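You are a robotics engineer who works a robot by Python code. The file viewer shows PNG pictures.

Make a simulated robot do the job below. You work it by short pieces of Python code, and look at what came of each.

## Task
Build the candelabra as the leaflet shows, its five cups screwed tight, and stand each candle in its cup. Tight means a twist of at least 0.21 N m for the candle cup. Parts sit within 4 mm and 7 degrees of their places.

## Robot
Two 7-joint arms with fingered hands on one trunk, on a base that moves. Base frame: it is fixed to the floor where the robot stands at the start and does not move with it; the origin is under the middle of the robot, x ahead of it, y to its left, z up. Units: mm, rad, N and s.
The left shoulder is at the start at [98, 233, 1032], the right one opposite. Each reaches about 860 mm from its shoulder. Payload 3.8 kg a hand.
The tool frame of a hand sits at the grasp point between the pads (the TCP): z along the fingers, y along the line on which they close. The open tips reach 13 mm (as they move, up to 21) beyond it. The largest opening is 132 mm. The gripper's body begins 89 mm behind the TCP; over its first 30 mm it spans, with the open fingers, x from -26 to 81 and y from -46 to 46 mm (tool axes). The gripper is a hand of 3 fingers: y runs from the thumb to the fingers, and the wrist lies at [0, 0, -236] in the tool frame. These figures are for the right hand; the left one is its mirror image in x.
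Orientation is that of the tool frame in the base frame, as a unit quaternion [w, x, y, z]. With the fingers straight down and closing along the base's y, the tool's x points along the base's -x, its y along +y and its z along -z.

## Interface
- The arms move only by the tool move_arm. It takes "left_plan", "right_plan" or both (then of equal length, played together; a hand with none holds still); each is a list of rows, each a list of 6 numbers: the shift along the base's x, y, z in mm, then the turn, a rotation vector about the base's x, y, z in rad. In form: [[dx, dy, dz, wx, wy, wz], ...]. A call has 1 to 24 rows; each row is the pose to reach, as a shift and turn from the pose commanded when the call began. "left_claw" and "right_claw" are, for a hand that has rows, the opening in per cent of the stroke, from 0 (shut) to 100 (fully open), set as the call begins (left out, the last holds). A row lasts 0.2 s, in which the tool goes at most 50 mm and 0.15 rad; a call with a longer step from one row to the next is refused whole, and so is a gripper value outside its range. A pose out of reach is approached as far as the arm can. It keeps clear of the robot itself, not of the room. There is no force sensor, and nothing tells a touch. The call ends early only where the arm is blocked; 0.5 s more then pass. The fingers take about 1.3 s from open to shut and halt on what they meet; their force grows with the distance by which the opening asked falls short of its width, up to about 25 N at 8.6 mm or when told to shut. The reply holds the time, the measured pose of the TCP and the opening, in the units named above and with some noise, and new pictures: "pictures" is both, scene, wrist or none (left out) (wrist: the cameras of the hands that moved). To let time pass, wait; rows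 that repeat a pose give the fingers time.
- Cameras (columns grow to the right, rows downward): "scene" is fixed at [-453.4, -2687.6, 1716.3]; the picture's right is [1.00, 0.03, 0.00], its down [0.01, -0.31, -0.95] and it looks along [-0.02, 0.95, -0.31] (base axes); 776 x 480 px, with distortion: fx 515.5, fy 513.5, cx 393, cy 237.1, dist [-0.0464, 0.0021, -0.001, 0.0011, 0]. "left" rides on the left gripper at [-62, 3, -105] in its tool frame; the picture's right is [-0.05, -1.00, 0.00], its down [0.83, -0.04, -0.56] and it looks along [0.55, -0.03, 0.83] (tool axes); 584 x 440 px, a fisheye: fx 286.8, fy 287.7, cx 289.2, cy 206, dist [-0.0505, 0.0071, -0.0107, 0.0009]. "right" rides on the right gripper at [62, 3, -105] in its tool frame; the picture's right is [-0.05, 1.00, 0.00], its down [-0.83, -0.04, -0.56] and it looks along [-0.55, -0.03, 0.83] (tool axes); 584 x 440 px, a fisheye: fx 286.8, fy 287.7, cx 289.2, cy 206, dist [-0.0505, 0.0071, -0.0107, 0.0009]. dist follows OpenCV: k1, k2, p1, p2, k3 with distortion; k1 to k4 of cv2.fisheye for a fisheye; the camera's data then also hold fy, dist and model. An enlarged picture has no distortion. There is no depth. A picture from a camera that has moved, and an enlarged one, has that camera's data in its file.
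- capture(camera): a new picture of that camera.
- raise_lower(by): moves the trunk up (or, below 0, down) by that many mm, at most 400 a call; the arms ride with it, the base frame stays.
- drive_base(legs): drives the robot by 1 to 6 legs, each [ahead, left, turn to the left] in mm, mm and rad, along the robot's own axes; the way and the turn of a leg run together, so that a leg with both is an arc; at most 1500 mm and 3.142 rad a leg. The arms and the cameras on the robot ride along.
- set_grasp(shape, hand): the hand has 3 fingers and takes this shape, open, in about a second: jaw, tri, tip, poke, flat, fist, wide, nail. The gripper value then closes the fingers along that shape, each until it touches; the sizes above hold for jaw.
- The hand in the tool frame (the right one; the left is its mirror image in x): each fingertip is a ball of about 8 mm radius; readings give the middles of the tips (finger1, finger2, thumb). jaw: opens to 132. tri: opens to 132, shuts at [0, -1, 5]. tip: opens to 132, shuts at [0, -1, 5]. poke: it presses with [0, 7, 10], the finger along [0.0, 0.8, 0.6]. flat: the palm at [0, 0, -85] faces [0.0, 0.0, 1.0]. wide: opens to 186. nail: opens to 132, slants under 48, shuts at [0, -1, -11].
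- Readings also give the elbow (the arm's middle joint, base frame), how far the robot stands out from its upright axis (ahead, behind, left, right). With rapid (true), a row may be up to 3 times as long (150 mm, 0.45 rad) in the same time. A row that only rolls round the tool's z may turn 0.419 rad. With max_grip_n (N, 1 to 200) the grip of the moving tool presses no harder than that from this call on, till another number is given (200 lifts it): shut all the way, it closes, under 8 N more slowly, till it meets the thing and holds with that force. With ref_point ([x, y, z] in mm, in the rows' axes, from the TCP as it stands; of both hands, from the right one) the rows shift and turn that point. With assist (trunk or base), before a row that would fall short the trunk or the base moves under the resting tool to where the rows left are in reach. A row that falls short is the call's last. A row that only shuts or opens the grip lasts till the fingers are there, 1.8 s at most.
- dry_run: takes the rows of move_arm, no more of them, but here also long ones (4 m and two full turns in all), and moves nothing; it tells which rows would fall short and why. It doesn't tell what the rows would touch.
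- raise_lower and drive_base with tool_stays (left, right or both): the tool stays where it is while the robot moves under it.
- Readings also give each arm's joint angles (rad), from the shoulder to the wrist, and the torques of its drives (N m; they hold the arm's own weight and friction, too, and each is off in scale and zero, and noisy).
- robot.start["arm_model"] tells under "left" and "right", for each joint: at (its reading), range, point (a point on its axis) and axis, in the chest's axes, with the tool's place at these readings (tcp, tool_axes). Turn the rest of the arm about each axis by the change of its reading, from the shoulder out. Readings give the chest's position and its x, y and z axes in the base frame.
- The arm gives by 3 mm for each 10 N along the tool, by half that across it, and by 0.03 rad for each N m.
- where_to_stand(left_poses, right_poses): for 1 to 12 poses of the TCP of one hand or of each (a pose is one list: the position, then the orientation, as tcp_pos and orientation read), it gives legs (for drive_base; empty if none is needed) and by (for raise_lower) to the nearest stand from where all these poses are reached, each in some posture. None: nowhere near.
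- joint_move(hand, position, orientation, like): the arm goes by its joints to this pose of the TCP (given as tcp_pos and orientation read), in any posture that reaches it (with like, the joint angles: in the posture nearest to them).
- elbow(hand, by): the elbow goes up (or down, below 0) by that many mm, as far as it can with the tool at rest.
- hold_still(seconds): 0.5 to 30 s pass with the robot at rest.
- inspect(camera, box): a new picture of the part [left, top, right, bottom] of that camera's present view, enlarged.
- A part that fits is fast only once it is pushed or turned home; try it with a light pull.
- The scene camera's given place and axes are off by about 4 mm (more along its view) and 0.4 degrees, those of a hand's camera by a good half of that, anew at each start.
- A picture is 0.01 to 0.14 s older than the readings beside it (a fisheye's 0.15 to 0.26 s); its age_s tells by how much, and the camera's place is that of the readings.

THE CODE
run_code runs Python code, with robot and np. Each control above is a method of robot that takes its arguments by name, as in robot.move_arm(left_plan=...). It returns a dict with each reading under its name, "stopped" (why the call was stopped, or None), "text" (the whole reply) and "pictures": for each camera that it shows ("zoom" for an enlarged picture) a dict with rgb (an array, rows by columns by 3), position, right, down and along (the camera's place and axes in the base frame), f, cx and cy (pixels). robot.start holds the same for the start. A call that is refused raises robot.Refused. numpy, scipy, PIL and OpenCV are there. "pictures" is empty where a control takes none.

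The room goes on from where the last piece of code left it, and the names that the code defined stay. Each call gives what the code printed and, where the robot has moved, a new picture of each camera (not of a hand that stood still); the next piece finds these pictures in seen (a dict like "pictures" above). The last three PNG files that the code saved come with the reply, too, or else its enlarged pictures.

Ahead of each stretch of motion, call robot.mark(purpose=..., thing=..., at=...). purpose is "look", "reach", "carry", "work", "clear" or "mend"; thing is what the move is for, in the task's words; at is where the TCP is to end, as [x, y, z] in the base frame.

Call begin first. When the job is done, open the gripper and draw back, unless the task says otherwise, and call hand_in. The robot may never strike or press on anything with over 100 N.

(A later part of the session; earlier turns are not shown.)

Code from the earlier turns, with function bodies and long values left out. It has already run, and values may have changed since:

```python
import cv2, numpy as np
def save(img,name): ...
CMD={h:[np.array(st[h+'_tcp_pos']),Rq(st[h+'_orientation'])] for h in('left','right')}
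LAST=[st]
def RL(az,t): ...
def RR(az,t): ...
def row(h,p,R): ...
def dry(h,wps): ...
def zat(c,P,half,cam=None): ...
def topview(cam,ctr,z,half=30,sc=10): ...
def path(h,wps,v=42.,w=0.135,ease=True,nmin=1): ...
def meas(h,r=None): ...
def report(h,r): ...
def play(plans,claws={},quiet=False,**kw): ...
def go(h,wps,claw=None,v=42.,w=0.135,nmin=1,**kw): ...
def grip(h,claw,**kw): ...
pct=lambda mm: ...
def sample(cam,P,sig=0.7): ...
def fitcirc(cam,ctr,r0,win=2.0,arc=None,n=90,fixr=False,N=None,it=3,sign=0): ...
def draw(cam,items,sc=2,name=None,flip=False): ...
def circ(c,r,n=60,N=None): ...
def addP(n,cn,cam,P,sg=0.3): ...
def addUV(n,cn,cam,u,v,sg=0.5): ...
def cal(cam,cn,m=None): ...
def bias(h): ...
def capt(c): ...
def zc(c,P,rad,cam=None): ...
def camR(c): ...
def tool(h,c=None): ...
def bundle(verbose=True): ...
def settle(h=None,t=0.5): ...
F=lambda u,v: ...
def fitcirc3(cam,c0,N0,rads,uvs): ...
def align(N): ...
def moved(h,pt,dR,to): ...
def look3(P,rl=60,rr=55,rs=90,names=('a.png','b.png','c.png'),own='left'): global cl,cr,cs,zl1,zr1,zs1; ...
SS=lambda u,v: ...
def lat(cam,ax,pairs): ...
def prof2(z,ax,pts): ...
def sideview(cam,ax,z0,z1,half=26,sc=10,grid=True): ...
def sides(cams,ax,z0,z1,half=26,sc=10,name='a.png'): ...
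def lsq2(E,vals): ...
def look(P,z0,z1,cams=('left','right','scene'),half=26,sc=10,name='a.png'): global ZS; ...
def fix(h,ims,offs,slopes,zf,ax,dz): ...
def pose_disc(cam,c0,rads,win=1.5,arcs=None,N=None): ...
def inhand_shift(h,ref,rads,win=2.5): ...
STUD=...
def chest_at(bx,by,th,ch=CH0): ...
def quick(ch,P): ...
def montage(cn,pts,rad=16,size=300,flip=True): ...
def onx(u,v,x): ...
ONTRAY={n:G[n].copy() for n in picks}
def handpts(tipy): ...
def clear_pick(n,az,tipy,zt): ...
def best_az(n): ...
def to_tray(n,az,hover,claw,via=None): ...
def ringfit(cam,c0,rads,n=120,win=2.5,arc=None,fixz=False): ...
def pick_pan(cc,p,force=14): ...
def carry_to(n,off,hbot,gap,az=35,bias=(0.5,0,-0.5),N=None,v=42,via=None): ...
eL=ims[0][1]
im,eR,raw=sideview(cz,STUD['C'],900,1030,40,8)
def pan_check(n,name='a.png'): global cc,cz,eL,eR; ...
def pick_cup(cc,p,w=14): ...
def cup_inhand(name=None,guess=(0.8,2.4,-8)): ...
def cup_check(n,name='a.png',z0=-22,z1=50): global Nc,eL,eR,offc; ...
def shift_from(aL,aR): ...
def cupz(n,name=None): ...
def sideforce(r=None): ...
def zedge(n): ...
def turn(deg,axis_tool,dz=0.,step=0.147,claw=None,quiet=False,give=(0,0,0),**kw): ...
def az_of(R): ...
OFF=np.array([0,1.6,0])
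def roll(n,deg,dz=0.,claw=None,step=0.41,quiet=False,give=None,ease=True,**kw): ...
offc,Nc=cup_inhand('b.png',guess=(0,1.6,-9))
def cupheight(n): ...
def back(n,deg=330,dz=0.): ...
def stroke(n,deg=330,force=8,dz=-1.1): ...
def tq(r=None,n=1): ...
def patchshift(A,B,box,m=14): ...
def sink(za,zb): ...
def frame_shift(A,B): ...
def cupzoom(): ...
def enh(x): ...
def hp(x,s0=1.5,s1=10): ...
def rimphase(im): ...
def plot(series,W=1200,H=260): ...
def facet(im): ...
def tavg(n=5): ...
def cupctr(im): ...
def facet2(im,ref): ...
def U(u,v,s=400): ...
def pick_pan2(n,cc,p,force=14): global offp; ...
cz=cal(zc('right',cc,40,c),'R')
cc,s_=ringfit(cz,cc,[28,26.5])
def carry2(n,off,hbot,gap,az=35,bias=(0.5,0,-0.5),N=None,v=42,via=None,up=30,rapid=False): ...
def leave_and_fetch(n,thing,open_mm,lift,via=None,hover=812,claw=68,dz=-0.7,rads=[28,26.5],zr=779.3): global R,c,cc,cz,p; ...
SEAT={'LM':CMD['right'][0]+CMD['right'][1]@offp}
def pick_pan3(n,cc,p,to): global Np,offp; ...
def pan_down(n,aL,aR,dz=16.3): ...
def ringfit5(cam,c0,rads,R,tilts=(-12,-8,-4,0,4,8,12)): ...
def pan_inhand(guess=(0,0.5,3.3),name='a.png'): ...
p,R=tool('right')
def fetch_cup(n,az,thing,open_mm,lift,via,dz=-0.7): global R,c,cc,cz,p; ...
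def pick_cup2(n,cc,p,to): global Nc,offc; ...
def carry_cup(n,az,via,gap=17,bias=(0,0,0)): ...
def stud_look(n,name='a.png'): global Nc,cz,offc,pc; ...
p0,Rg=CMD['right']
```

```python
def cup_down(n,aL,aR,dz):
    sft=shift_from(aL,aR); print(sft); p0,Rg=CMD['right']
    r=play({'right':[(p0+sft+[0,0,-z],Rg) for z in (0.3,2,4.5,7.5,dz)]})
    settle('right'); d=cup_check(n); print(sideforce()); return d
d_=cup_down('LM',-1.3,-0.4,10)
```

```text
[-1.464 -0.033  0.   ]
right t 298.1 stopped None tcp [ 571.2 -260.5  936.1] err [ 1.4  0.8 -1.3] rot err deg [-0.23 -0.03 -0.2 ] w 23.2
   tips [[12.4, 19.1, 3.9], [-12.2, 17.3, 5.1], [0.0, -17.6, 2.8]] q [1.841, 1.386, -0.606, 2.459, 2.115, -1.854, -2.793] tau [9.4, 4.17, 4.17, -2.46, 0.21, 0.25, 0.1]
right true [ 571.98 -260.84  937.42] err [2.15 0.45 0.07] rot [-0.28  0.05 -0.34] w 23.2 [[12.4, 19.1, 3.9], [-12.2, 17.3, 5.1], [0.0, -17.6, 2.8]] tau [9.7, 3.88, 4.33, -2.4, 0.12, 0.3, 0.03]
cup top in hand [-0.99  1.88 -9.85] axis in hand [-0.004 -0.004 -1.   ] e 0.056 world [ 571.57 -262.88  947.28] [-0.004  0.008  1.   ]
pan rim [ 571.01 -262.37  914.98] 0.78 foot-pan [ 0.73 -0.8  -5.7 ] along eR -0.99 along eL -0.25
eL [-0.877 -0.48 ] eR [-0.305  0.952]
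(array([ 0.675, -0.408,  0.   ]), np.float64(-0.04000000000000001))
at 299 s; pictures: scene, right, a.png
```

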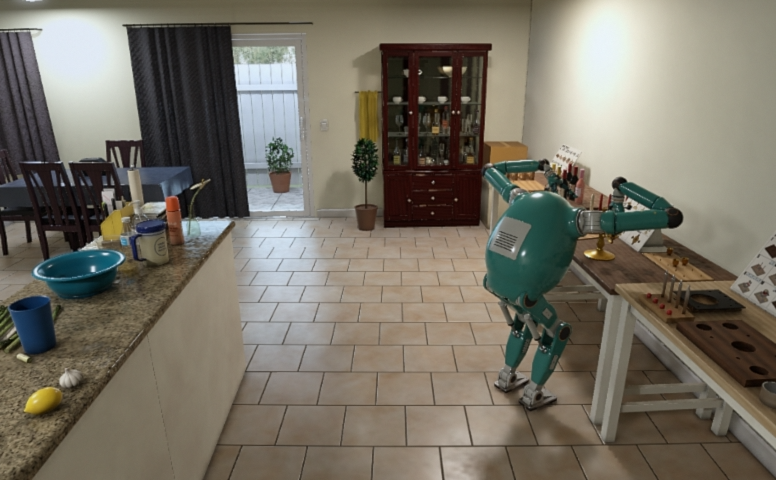

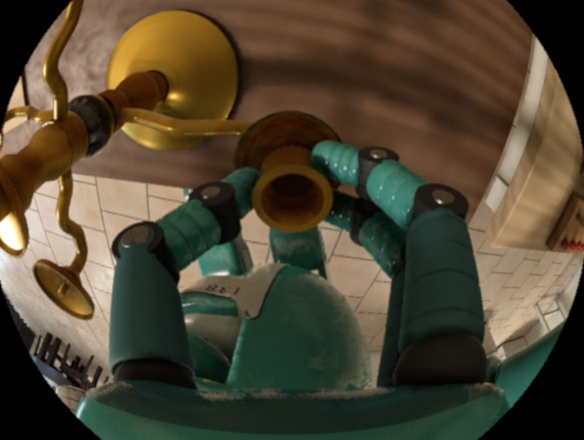

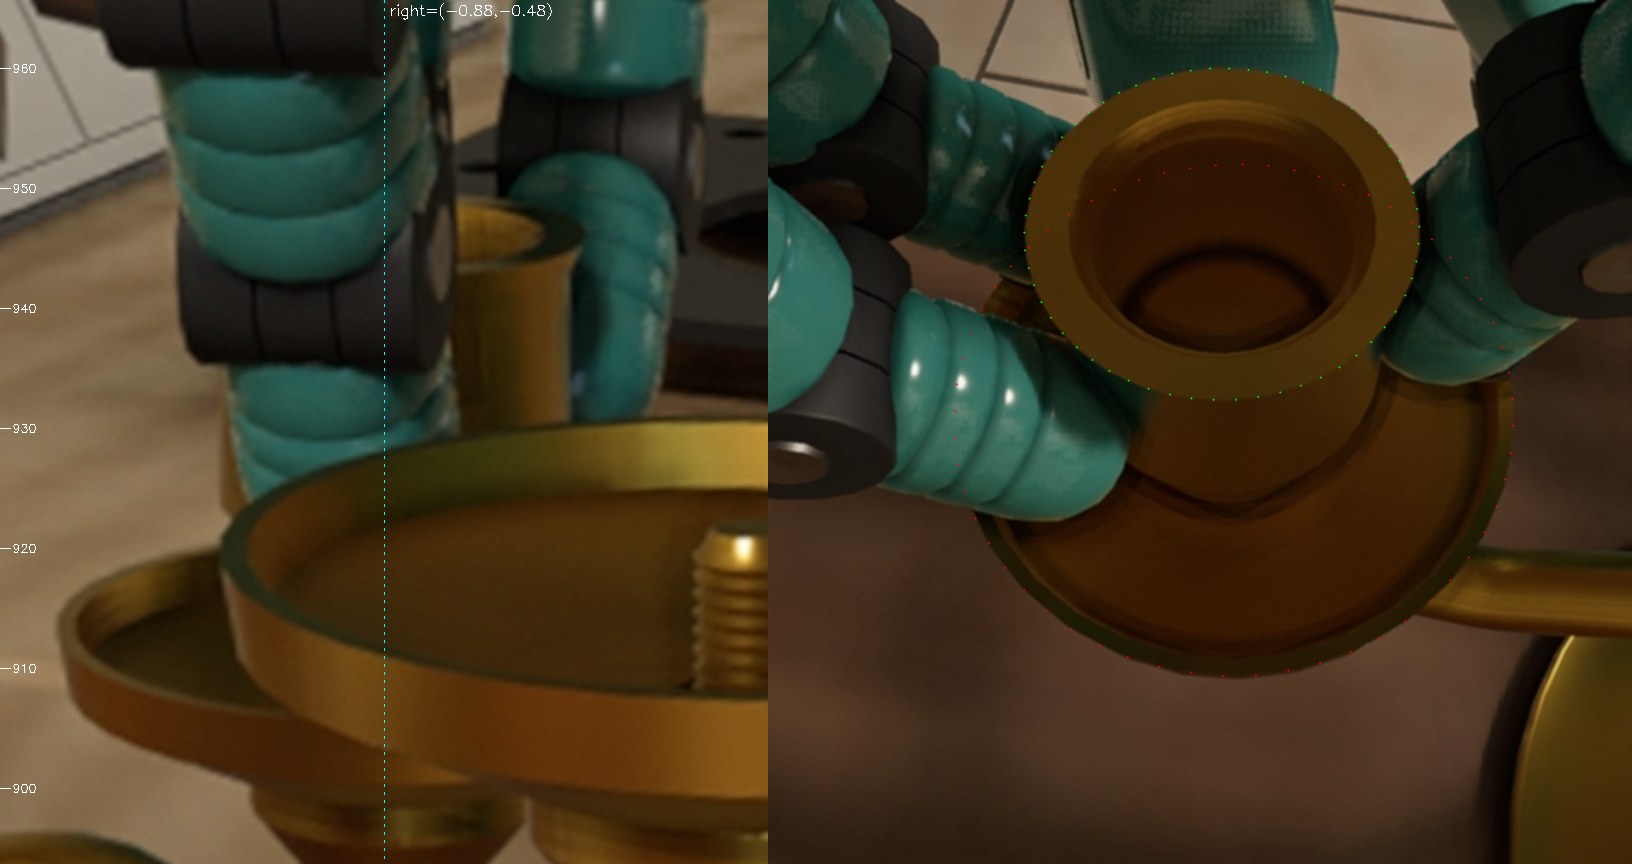

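```python
def roll2(n,deg,dz=0.,claw=None,give=(0,0),step=0.41,ease=True,**kw):
    p0,R0_=CMD['right']; a0=az_of(R0_); ax0=(p0+R0_@OFF)[:2]
    big=ease and abs(deg)>60; k=int(np.ceil(abs(np.radians(deg))/step+(0.5 if big else 0))); wg=np.ones(k)
    if big: wg[-1]=0.5
    pl=[]
    for f in np.cumsum(wg)/wg.sum():
        Rg=RR(a0-deg*f,0); pl.append((np.r_[ax0+np.array(give)*min(1,2*f),p0[2]+dz*f]-Rg@OFF,Rg))
    r=play({'right':pl},{'right':claw},quiet=True,**kw); p,R=meas('right',r); F_,t=sideforce(r)
    print('t',r['time_s'],'az %.0f q7 %.2f'%(az_of(CMD['right'][1]),r['right_joint angles'][6]),'err',(p-CMD['right'][0]).round(1),'w',r['right_width'],'tq %.2f'%t,'F',F_[:2].round(1),'tips',[x[1] for x in r['right_fingertips']],r['stopped'])
    return r
def cup_state(n,name=None):
    """cup top over the pan's rim, and the cup in the hand, by the hand's own camera"""
    global offc,Nc
    c=capt('right'); p,R=tool('right',c); S=STUD[n]
    g=p+R@np.array(offc); cz=cal(zc('right',g-[0,0,6],30,c),'R'); ct,s1=ringfit(cz,g,[16.0,12.45],win=3)
    cp=cal(zc('right',np.r_[ct[:2],S[2]],40,c),'R'); pc,s2=ringfit(cp,np.r_[ct[:2],S[2]-1.4],[28,26.5],win=2)
    offc=R.T@(ct-p); print('cup top',ct.round(1),'over rim %.2f'%(ct[2]-pc[2]),'xy',(ct-pc)[:2].round(1),'in hand',offc.round(1),'%.2f %.2f'%(s1,s2))
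    return ct,pc
def cupside(n):
    S=STUD[n]; zl=cal(zc('left',S+[0,0,10],42),'L'); a,e,raw=sideview(zl,S,S[2]-22,S[2]+42,34,12,grid=False); return raw
L0=cal(capt('left'),'L'); z0=cupside('LM'); TURNED={'LM':0}
robot.mark(purpose='work',thing='candle cup',at=[float(x) for x in CMD['right'][0]])
r=roll2('LM',338,dz=-1.4,claw=0,give=(1.4,0),max_grip_n=12); TURNED['LM']+=338
settle(); cup_state('LM'); z1=cupside('LM'); save(np.hstack([z0,z1]),'a.png'); print(frame_shift(L0,cal(capt('left'),'L')))
```

```text
t 302.1 az -141 q7 2.94 err [-0.9 -0.3 -0.6] w 22.7 tq 0.08 F [ 0.2 -1.1] tips [17.6, 17.3, -19.1] None
cup top [ 571.5 -264.3  946. ] over rim 31.44 xy [ 0.5 -0.6] in hand [-1.1  1.4 -9.6] 1.41 0.77
{'LP': (0.6, 0.3, 0.98), 'SN': (-0.1, -0.2, 0.97), 'SF': (-0.0, 0.1, 0.98)}
at 303 s; pictures: scene, right, a.png
```

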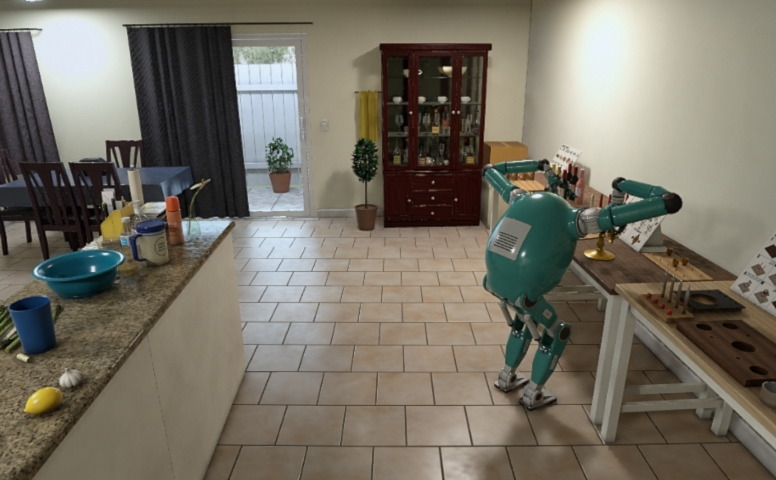

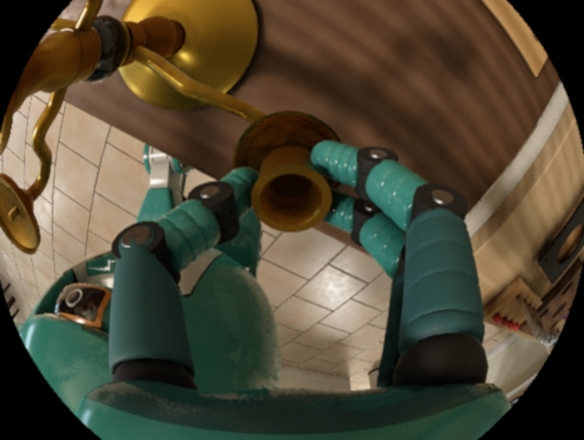

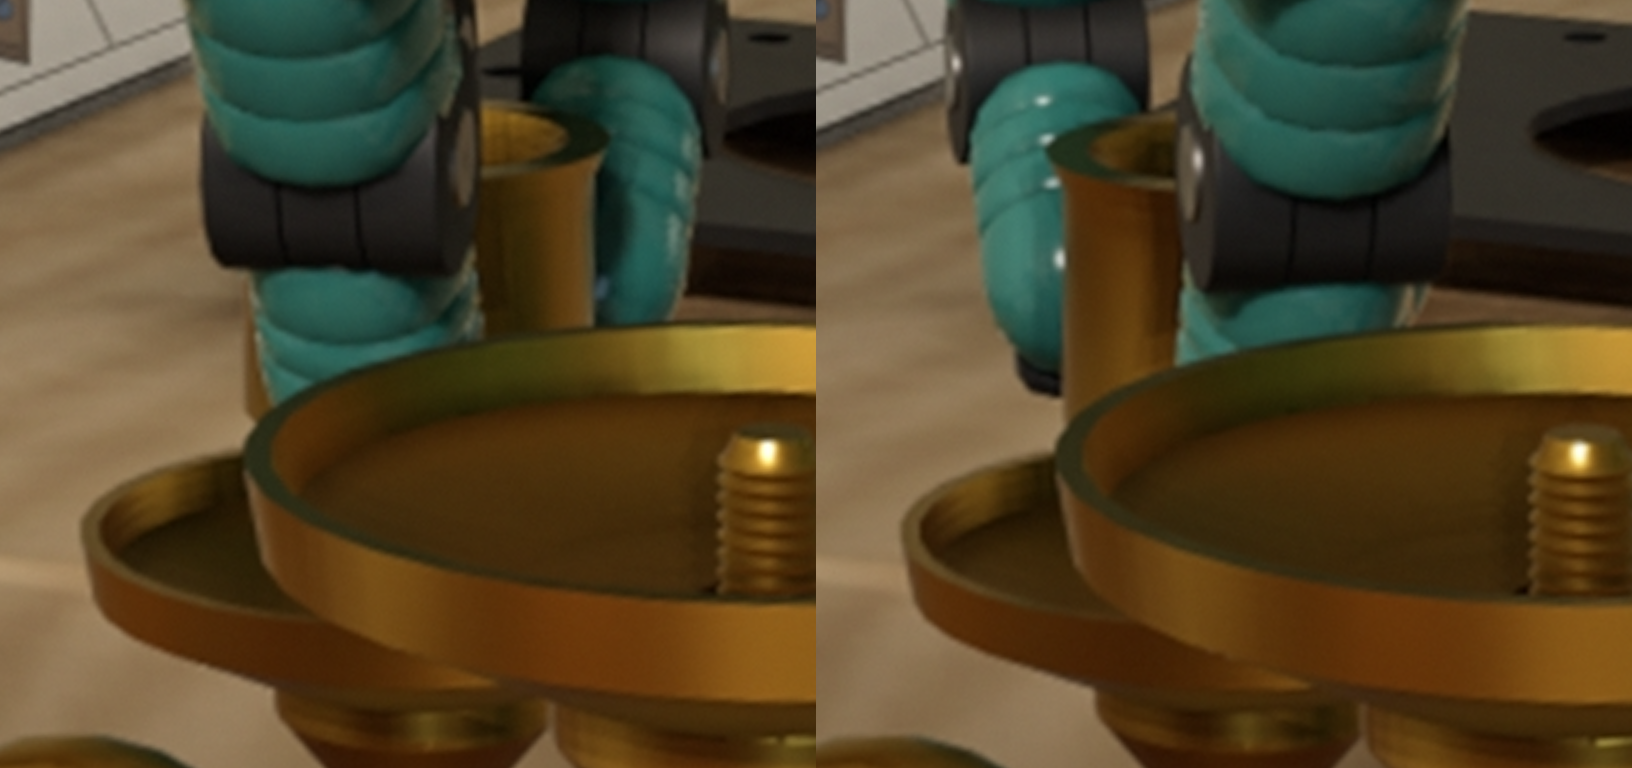

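```python
def roll2(n,deg,dz=0.,claw=None,give=(0,0),step=0.41,ease=True,first=False,**kw):
    p0,R0_=CMD['right']; a0=az_of(R0_); ax0=(p0+R0_@OFF)[:2]
    big=ease and abs(deg)>60; k=int(np.ceil(abs(np.radians(deg))/step+(0.5 if big else 0))); wg=np.ones(k)
    if big: wg[-1]=0.5
    pl=[(p0,R0_)] if first else []
    for f in np.cumsum(wg)/wg.sum():
        Rg=RR(a0-deg*f,0); pl.append((np.r_[ax0+np.array(give)*min(1,2*f),p0[2]+dz*f]-Rg@OFF,Rg))
    r=play({'right':pl},{'right':claw},quiet=True,**kw); p,R=meas('right',r); F_,t=sideforce(r)
    print('t',r['time_s'],'az %.0f q7 %.2f'%(az_of(CMD['right'][1]),r['right_joint angles'][6]),'err',(p-CMD['right'][0]).round(1),'w',r['right_width'],'tq %.2f'%t,'F',F_[:2].round(1),'tips',[x[1] for x in r['right_fingertips']],r['stopped'])
    return r
def back2(n,deg,dz=0.,give=(0,0)): return roll2(n,-deg,dz=dz,claw=pct(40),give=give,first=True)
def stroke2(n,deg,force=12,dz=None,give=(0,0)):
    grip('right',0,max_grip_n=force,quiet=True)
    r=roll2(n,deg,dz=-deg/360 if dz is None else dz,give=give); TURNED[n]+=deg; return r
back2('LM',340,dz=1.2); stroke2('LM',340); settle(); cup_state('LM'); z2=cupside('LM')
print(frame_shift(L0,cal(capt('left'),'L'))); save(np.hstack([z1,z2]),'a.png')
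```

```text
t 307.1 az -161 q7 -2.86 err [ 1.7  0.5 -0.6] w 39.8 tq -0.01 F [-0.4 -0.5] tips [27.3, 28.2, -29.6] None
t 311.9 az -141 q7 2.94 err [ 1.  1. -1.] w 22.8 tq 0.10 F [2.5 1.9] tips [17.5, 19.4, -19.9] None
cup top [ 571.5 -263.8  944.6] over rim 30.45 xy [ 0.5 -0.5] in hand [-3.1  1.4 -9.1] 1.40 0.76
{'LP': (-0.0, 0.2, 0.98), 'SN': (-0.1, -0.0, 0.99), 'SF': (-0.0, 0.0, 0.97)}
at 312 s; pictures: scene, a.png
```

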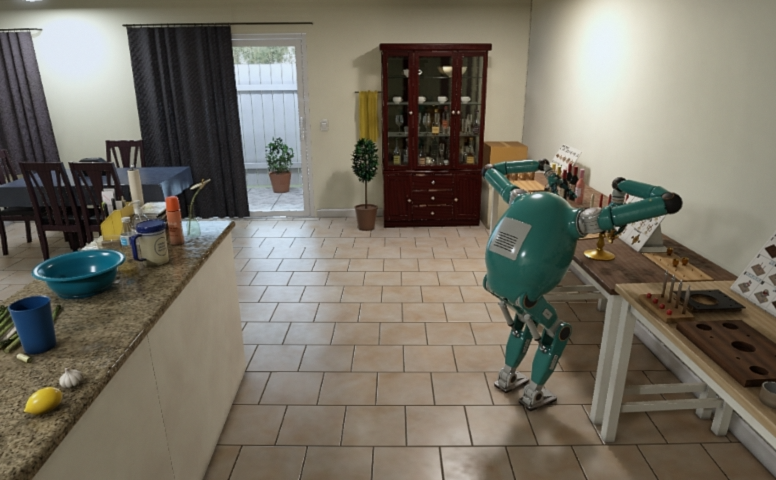

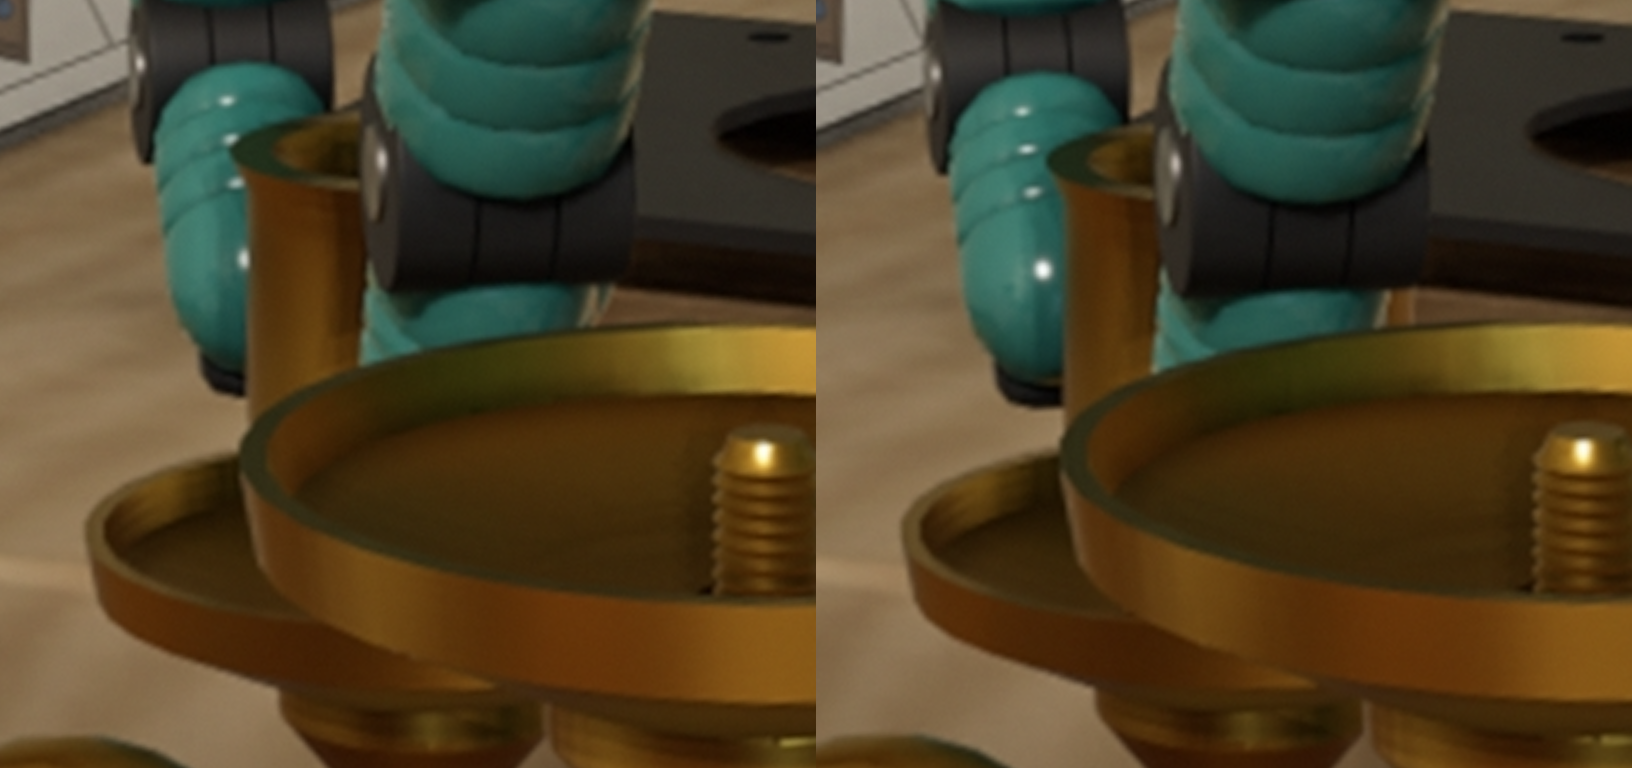

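```python
back2('LM',340,dz=0.6,give=(-1.2,-0.5)); stroke2('LM',340); settle(); cup_state('LM'); z3_=cupside('LM')
print(frame_shift(L0,cal(capt('left'),'L')),TURNED); save(np.hstack([z2,z3_]),'a.png')
```

```text
t 316.9 az -161 q7 -2.85 err [ 0.2 -0.1  0.6] w 40.7 tq 0.04 F [-0.4 -0.5] tips [28.2, 27.9, -29.0] None
t 321.6 az -141 q7 2.94 err [ 0.2 -0.4 -1.4] w 22.0 tq 0.03 F [-2.6 -0.3] tips [17.8, 16.7, -19.8] None
cup top [ 570.  -263.5  943.1] over rim 29.42 xy [ 0.5 -0.6] in hand [-0.7  1.  -8.9] 1.42 0.80
{'LP': (0.9, 0.4, 0.96), 'SN': (0.5, -0.2, 0.97), 'SF': (-0.0, 0.0, 0.97)} {'LM': 1018}
at 322 s; pictures: scene, a.png
```

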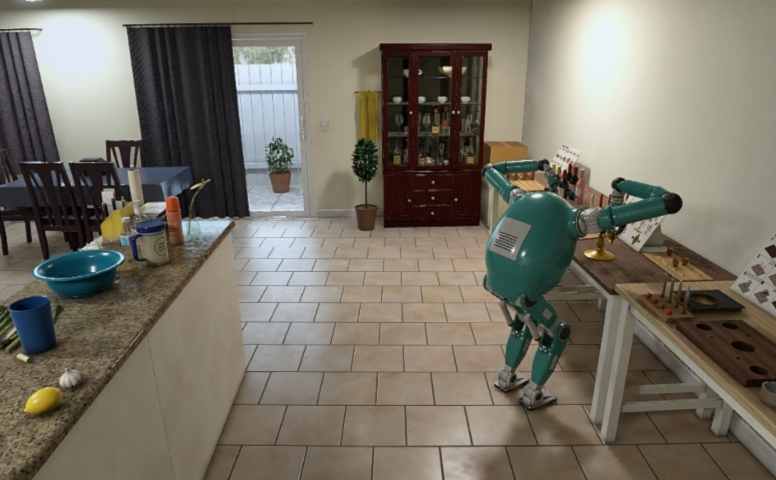

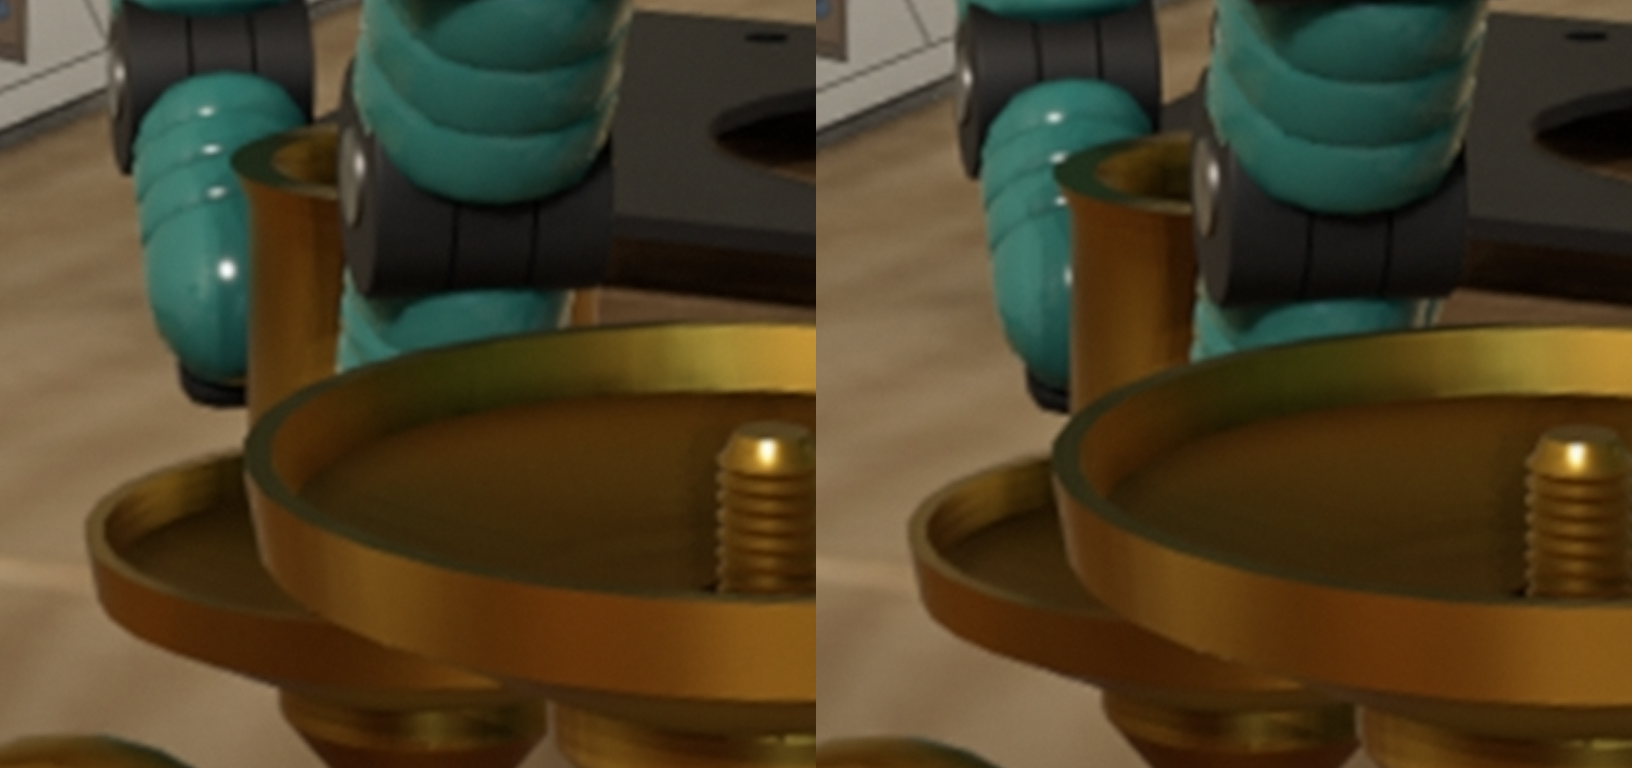

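```python
def tighten(n,first=150,aim=0.32,maxdeg=335):
    grip('right',0,max_grip_n=200,quiet=True); done=0; step=first
    while True:
        r=roll2(n,step,dz=-0.2*step/150); done+=step; TURNED[n]+=step
        T=[tq(r)]
        for i in range(3): r=robot.hold_still(seconds=0.5); LAST[0]=r; T.append(tq(r))
        m=np.mean(T); fs=frame_shift(L0,cal(capt('left'),'L')); print('   turned',TURNED[n],'torque %.3f'%m,np.round(T,2),fs)
        if m>aim-0.02 or done>=maxdeg or max(abs(v[0]) for v in fs.values())>4: return m
        step=int(min(max((aim-m)/0.0016,15),70,maxdeg-done))
back2('LM',340,dz=0.6,give=(0.5,0.2)); m=tighten('LM'); cup_state('LM'); z4_=cupside('LM'); save(np.hstack([z3_,z4_]),'a.png')
```

```text
t 326.6 az -161 q7 -2.85 err [ 0.2  0.1 -1.3] w 38.7 tq 0.05 F [-0.3 -0.3] tips [28.2, 28.1, -28.5] None
t 330.0 az 49 q7 -0.34 err [-1.2 -0.4 -1.3] w 21.1 tq 0.42 F [-3.5 -4.7] tips [15.7, 19.0, -19.1] None
   turned 1168 torque 0.375 [0.42 0.35 0.38 0.35] {'LP': (1.6, 0.1, 0.97), 'SN': (0.8, -0.4, 0.97), 'SF': (0.4, -0.3, 0.96)}
cup top [ 571.7 -263.4  944.3] over rim 29.23 xy [ 0.4 -0.7] in hand [-2.9  1.4 -8.9] 1.75 0.80
at 332 s; pictures: scene, right, a.png
```

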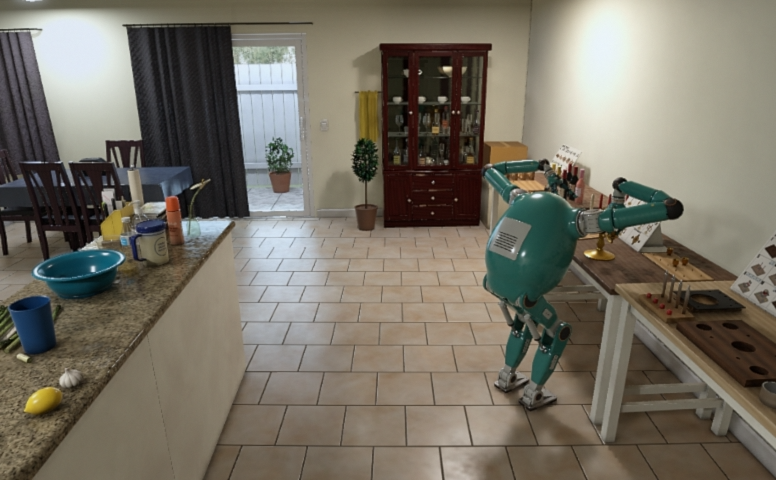

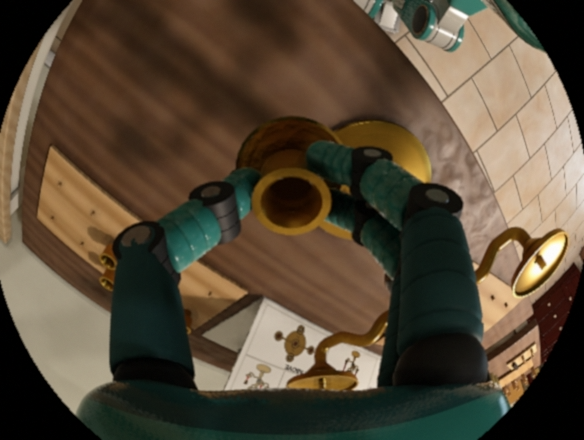

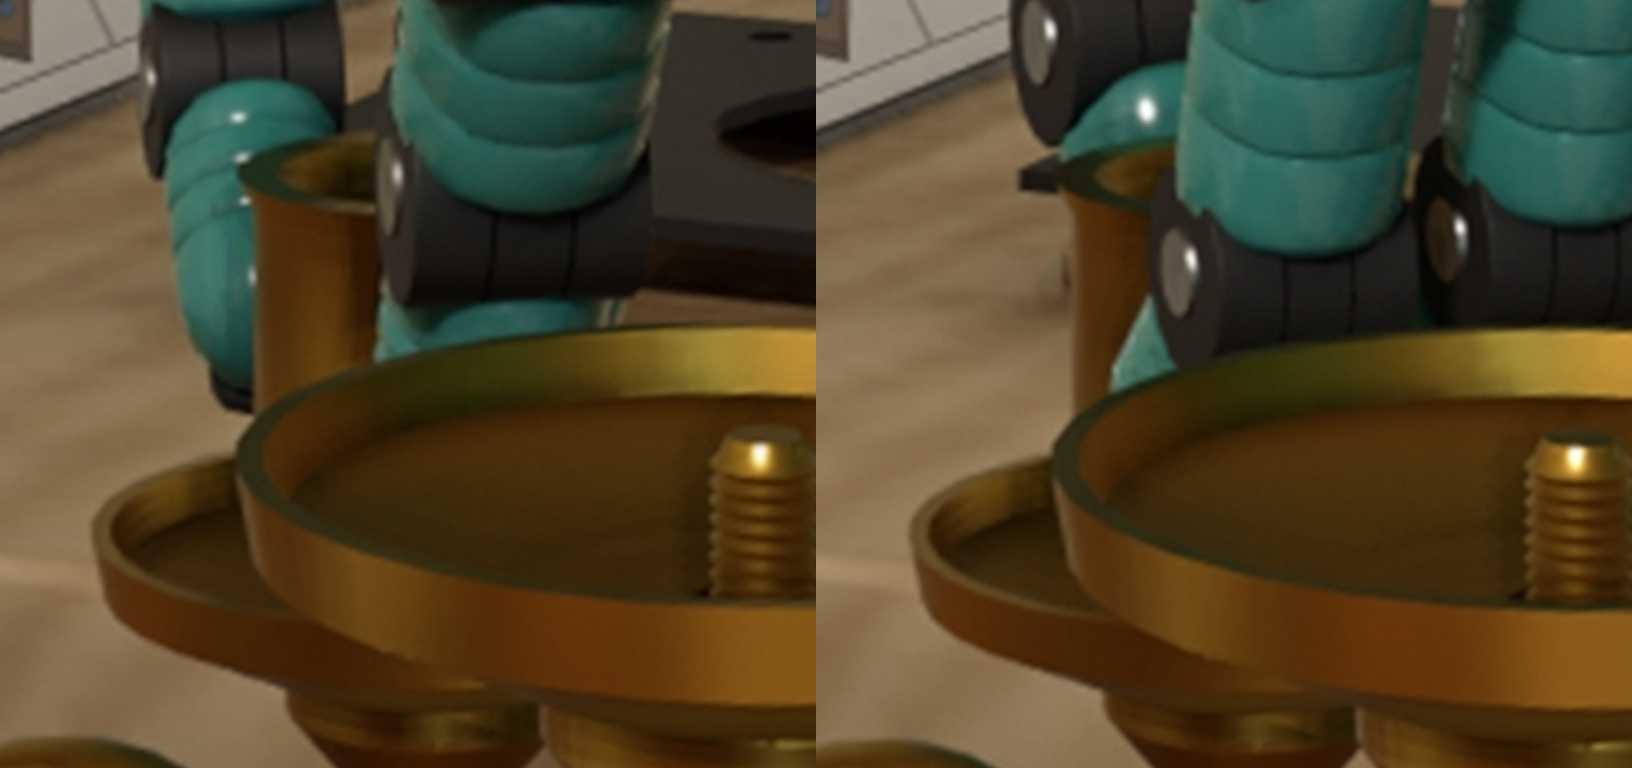

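```python
TORQ={'C':0.327,'LM':0.375}
pl,Rl=tool('left')
for tipy in (74,41):
    HL=handpts(tipy)*[-1,1,1,1]; PL=HL[:,:3]@Rl.T+pl
    for n in ['LP','SN']:
        best=999
        for az in range(-145,205,10):
            HR=handpts(29); PR=HR[:,:3]@RR(az,0).T+STUD[n]+[0,0,21]
            d=np.linalg.norm(PL[:,None]-PR[None],axis=2)-HL[:,3][:,None]-HR[:,3][None]
            best=min(best,d.min())
        print(tipy,n,round(best))
fetch_cup('cup5',100,'candle cup',44,38,[(660,-262,985),(850,-200,945)],dz=0)
```

```text
74 LP 23
74 SN 87
41 LP 32
41 SN 85
right t 336.2 stopped None tcp [ 934.5 -141.5  834. ] err [-1.3 -0.5 -2. ] rot err deg [0.   0.   0.23] w 48.8
   tips [[11.8, 32.0, 5.3], [-11.7, 31.7, 5.1], [-0.6, -32.9, 4.1]] q [1.997, 0.969, -1.222, 0.843, 1.567, -1.655, -2.403] tau [18.23, 6.5, 5.32, 0.16, 0.0, 0.13, 0.11]
right true [ 934.91 -142.57  833.22] err [-0.86 -1.61 -2.78] rot [-0.06 -0.13  0.15] w 48.8 [[11.8, 32.0, 5.3], [-11.7, 31.7, 5.1], [-0.6, -32.9, 4.1]] tau [18.67, 6.47, 4.97, -0.17, 0.0, 0.05, 0.09]
[ 932.327 -141.935  804.372] 1.5158823222502527
at 337 s; pictures: scene, right, a.png
```

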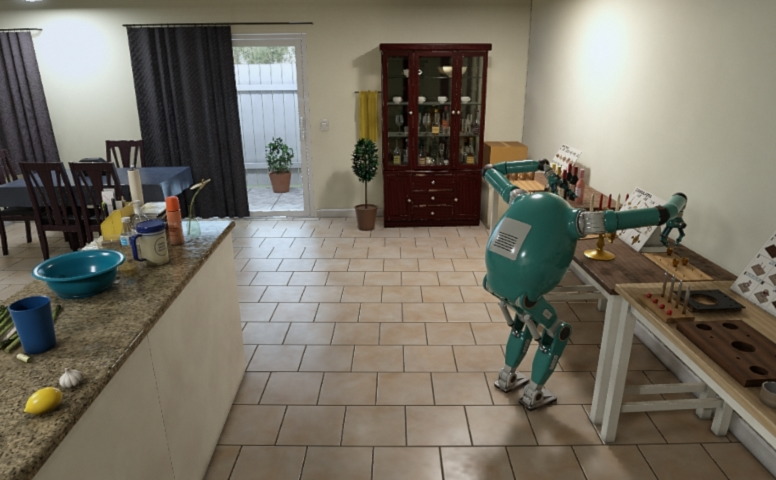

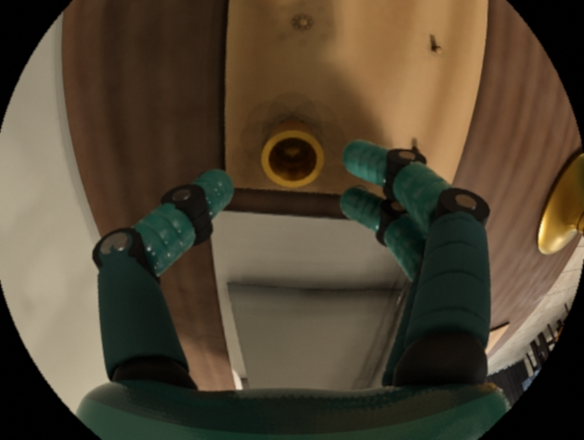

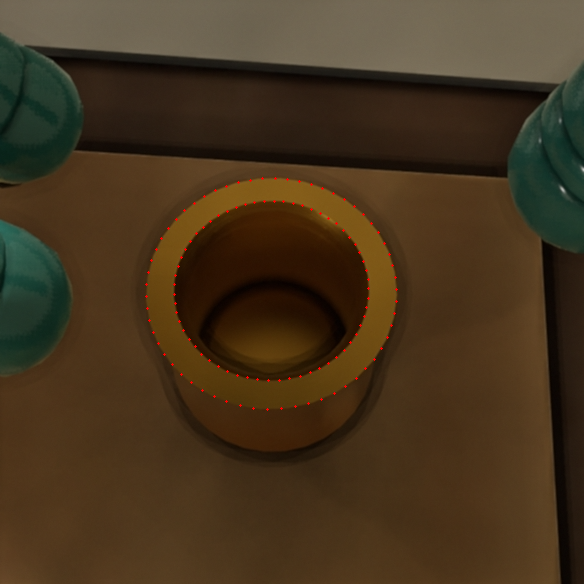

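```python
ok=pick_cup2('cup5',cc,p,'LP')
if ok and Nc[2]<-0.998:
    r=carry_cup('LP',197,[(850,-175,945),(745,-125,1008),(675,-35,1008)],gap=13)
    p0,Rg=CMD['right']
    r=go('right',[(p0+[0,0,-9.5],Rg)],v=6)
    settle('right'); d_=cup_check('LP','b.png')
```

```text
right t 337.9 stopped None tcp [ 936.4 -139.5  800.4] err [1.5 0.3 1.1] rot err deg [0.   0.   0.23] w 48.8
   tips [[11.8, 32.0, 5.3], [-11.7, 31.7, 5.1], [-0.6, -32.9, 4.1]] q [1.941, 0.949, -1.216, 0.841, 1.55, -1.6, -2.402] tau [18.84, 5.78, 5.1, -0.46, -0.06, 0.16, 0.02]
right t 339.2 stopped None tcp [ 935.1 -138.6  798.7] err [ 0.2  1.2 -0.6] rot err deg [0.   0.   0.23] w 26.7
   tips [[12.7, 19.6, 3.7], [-11.6, 16.3, 4.8], [0.1, -17.4, 2.8]] q [1.941, 0.948, -1.216, 0.838, 1.55, -1.6, -2.402] tau [19.11, 6.41, 5.23, -0.08, -0.04, 0.22, 0.1]
right t 340.3 stopped None tcp [ 936.6 -140.3  820.6] err [ 1.7 -0.5 -0.7] rot err deg [0.   0.   0.23] w 23.9
   tips [[12.2, 20.0, 5.3], [-11.6, 16.3, 4.8], [0.4, -17.1, 3.0]] q [1.972, 0.956, -1.204, 0.833, 1.548, -1.641, -2.407] tau [19.1, 5.57, 5.19, -0.29, -0.02, 0.09, 0.02]
cup top in hand [ 0.81  2.32 -6.32] axis in hand [-0.002  0.005 -1.   ] e 0.050 world [ 934.68 -142.84  827.44] [-0.008  0.002  1.   ]
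every row is in reach
right fingertips at the last pose, as now bent (base frame): [[580.0, -16.0, 955.0], [557.0, -20.0, 956.0], [558.0, 17.0, 957.0]]
right t 344.0 stopped None tcp [559.3  -0.9 961.3] err [-3.3  0.   0.6] rot err deg [-0.18  0.44  0.02] w 23.1
   tips [[12.2, 20.0, 5.3], [-11.6, 16.3, 4.8], [0.4, -17.1, 3.0]] q [2.33, 0.7, -1.166, 1.639, 1.873, -1.778, -2.906] tau [16.05, 5.05, 6.77, -1.74, -0.05, 0.03, 0.02]
right t 344.9 stopped None tcp [562.6   1.  950.5] err [ 0.   1.9 -0.7] rot err deg [-0.16  0.32  0.02] w 23.1
   tips [[12.2, 20.0, 5.3], [-11.6, 16.3, 4.8], [0.4, -17.1, 3.0]] q [2.309, 0.702, -1.173, 1.651, 1.855, -1.766, -2.904] tau [16.3, 4.37, 6.72, -1.7, 0.0, 0.13, 0.04]
right true [562.25  -1.2  951.42] err [-0.33 -0.3   0.24] rot [ 0.05  0.22 -0.01] w 23.1 [[12.2, 20.0, 5.3], [-11.6, 16.3, 4.8], [0.4, -17.1, 3.0]] tau [16.84, 4.71, 6.94, -1.62, 0.03, 0.07, 0.06]
cup top in hand [ 0.78  1.81 -6.29] axis in hand [-0.014 -0.012 -1.   ] e 0.068 world [563.55  -2.71 957.71] [-0.013  0.007  1.   ]
pan rim [563.23  -4.34 915.34] 0.92 foot-pan [0.8  1.38 4.38] along eR 1.12 along eL -1.60
eL [-0.566 -0.824] eR [-0.265  0.964]
at 345 s; pictures: scene, right, a.png, b.png
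```

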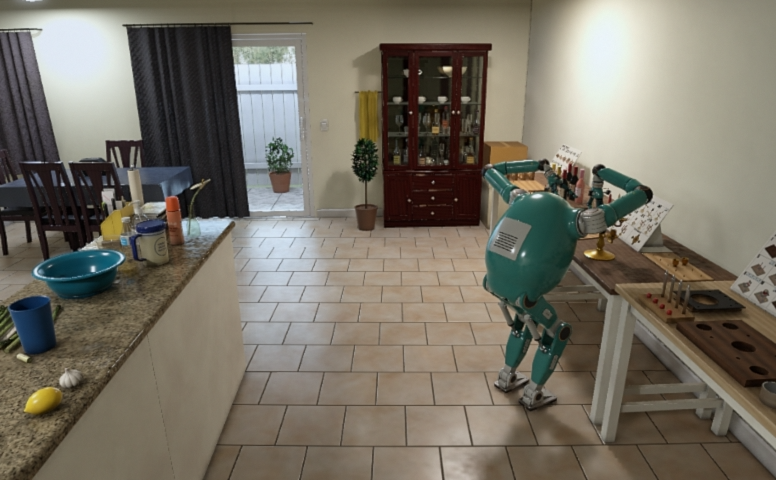

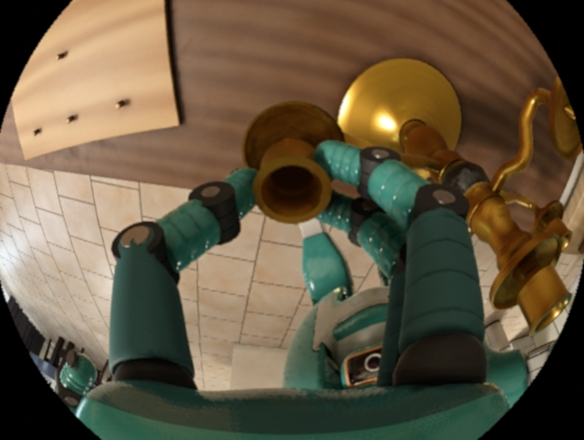

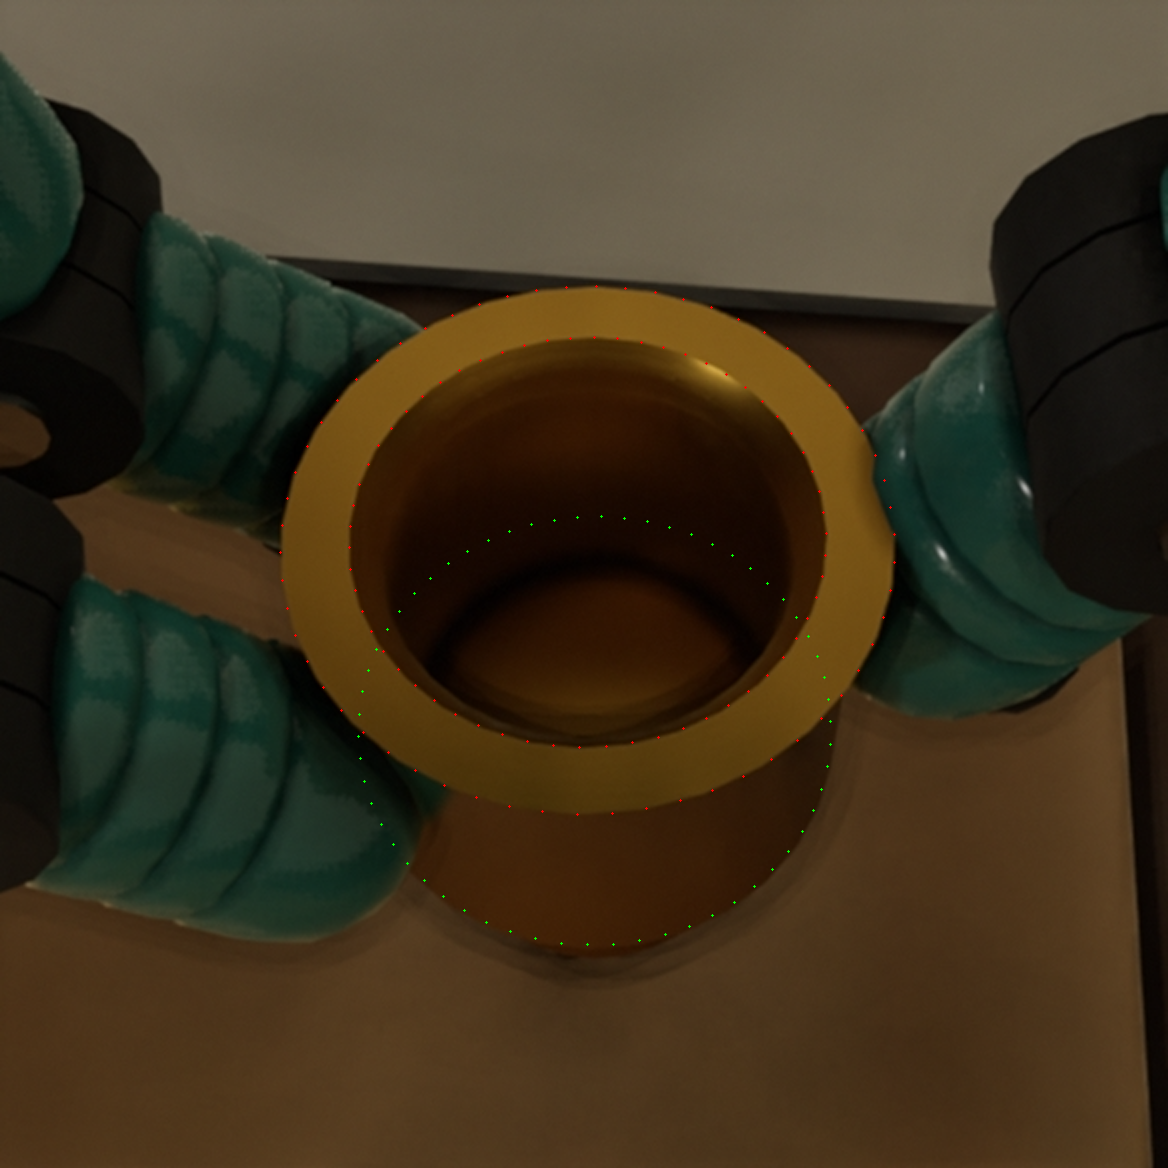

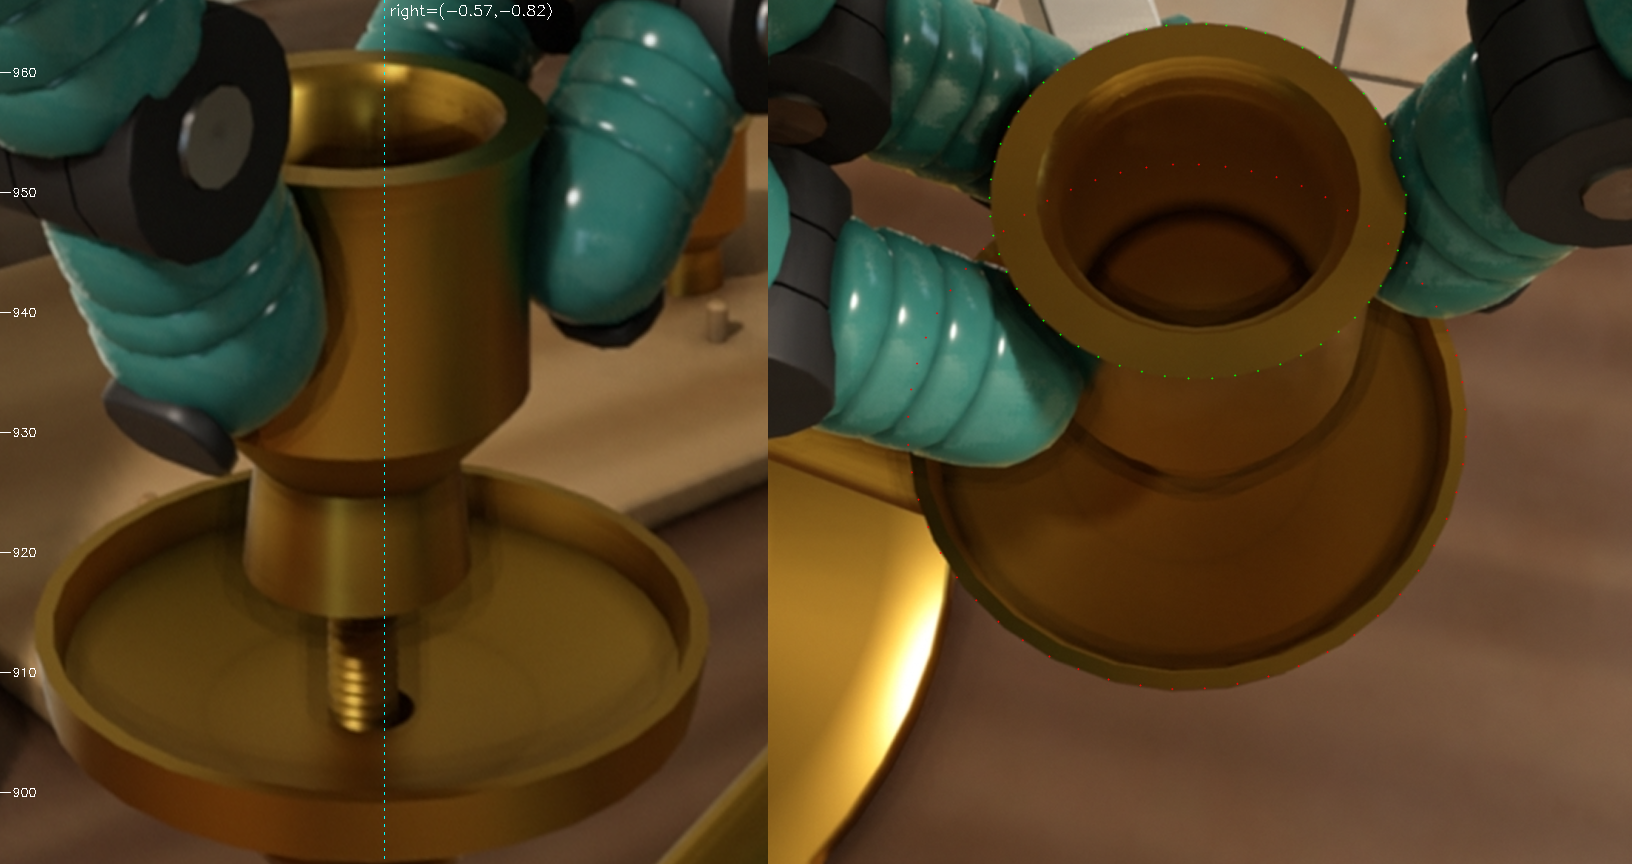

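```python
v=np.array([0.9,0,0]); d_=cup_down('LP',v@eL,v@eR,10.6)
```

```text
[-0.9  0.   0. ]
right t 346.9 stopped None tcp [560.8  -1.  944.1] err [-0.9 -0.1  3.5] rot err deg [0.1  0.13 0.02] w 24.9
   tips [[11.7, 18.4, 3.1], [-12.3, 16.1, 3.8], [0.4, -17.1, 3.0]] q [2.309, 0.705, -1.194, 1.665, 1.854, -1.742, -2.902] tau [12.34, 4.07, 4.06, -0.78, -0.18, 0.05, 0.01]
right true [561.58  -1.19 944.09] err [-0.1  -0.29  3.51] rot [ 0.08  0.2  -0.05] w 25.1 [[11.7, 18.4, 3.1], [-12.3, 16.1, 3.8], [0.4, -17.1, 3.0]] tau [12.66, 3.99, 3.84, -0.84, -0.21, -0.03, 0.09]
cup top in hand [ 0.44  1.56 -7.89] axis in hand [-0.036 -0.024 -0.999] e 0.068 world [562.48  -2.57 951.97] [-0.037  0.011  0.999]
pan rim [564.02  -4.44 913.45] 0.91 foot-pan [-0.11  1.46  0.55] along eR 1.44 along eL -1.14
eL [-0.564 -0.826] eR [-0.267  0.964]
(array([-1.232, -0.024,  0.   ]), np.float64(0.01999999999999999))
at 347 s; pictures: scene, right, a.png
```

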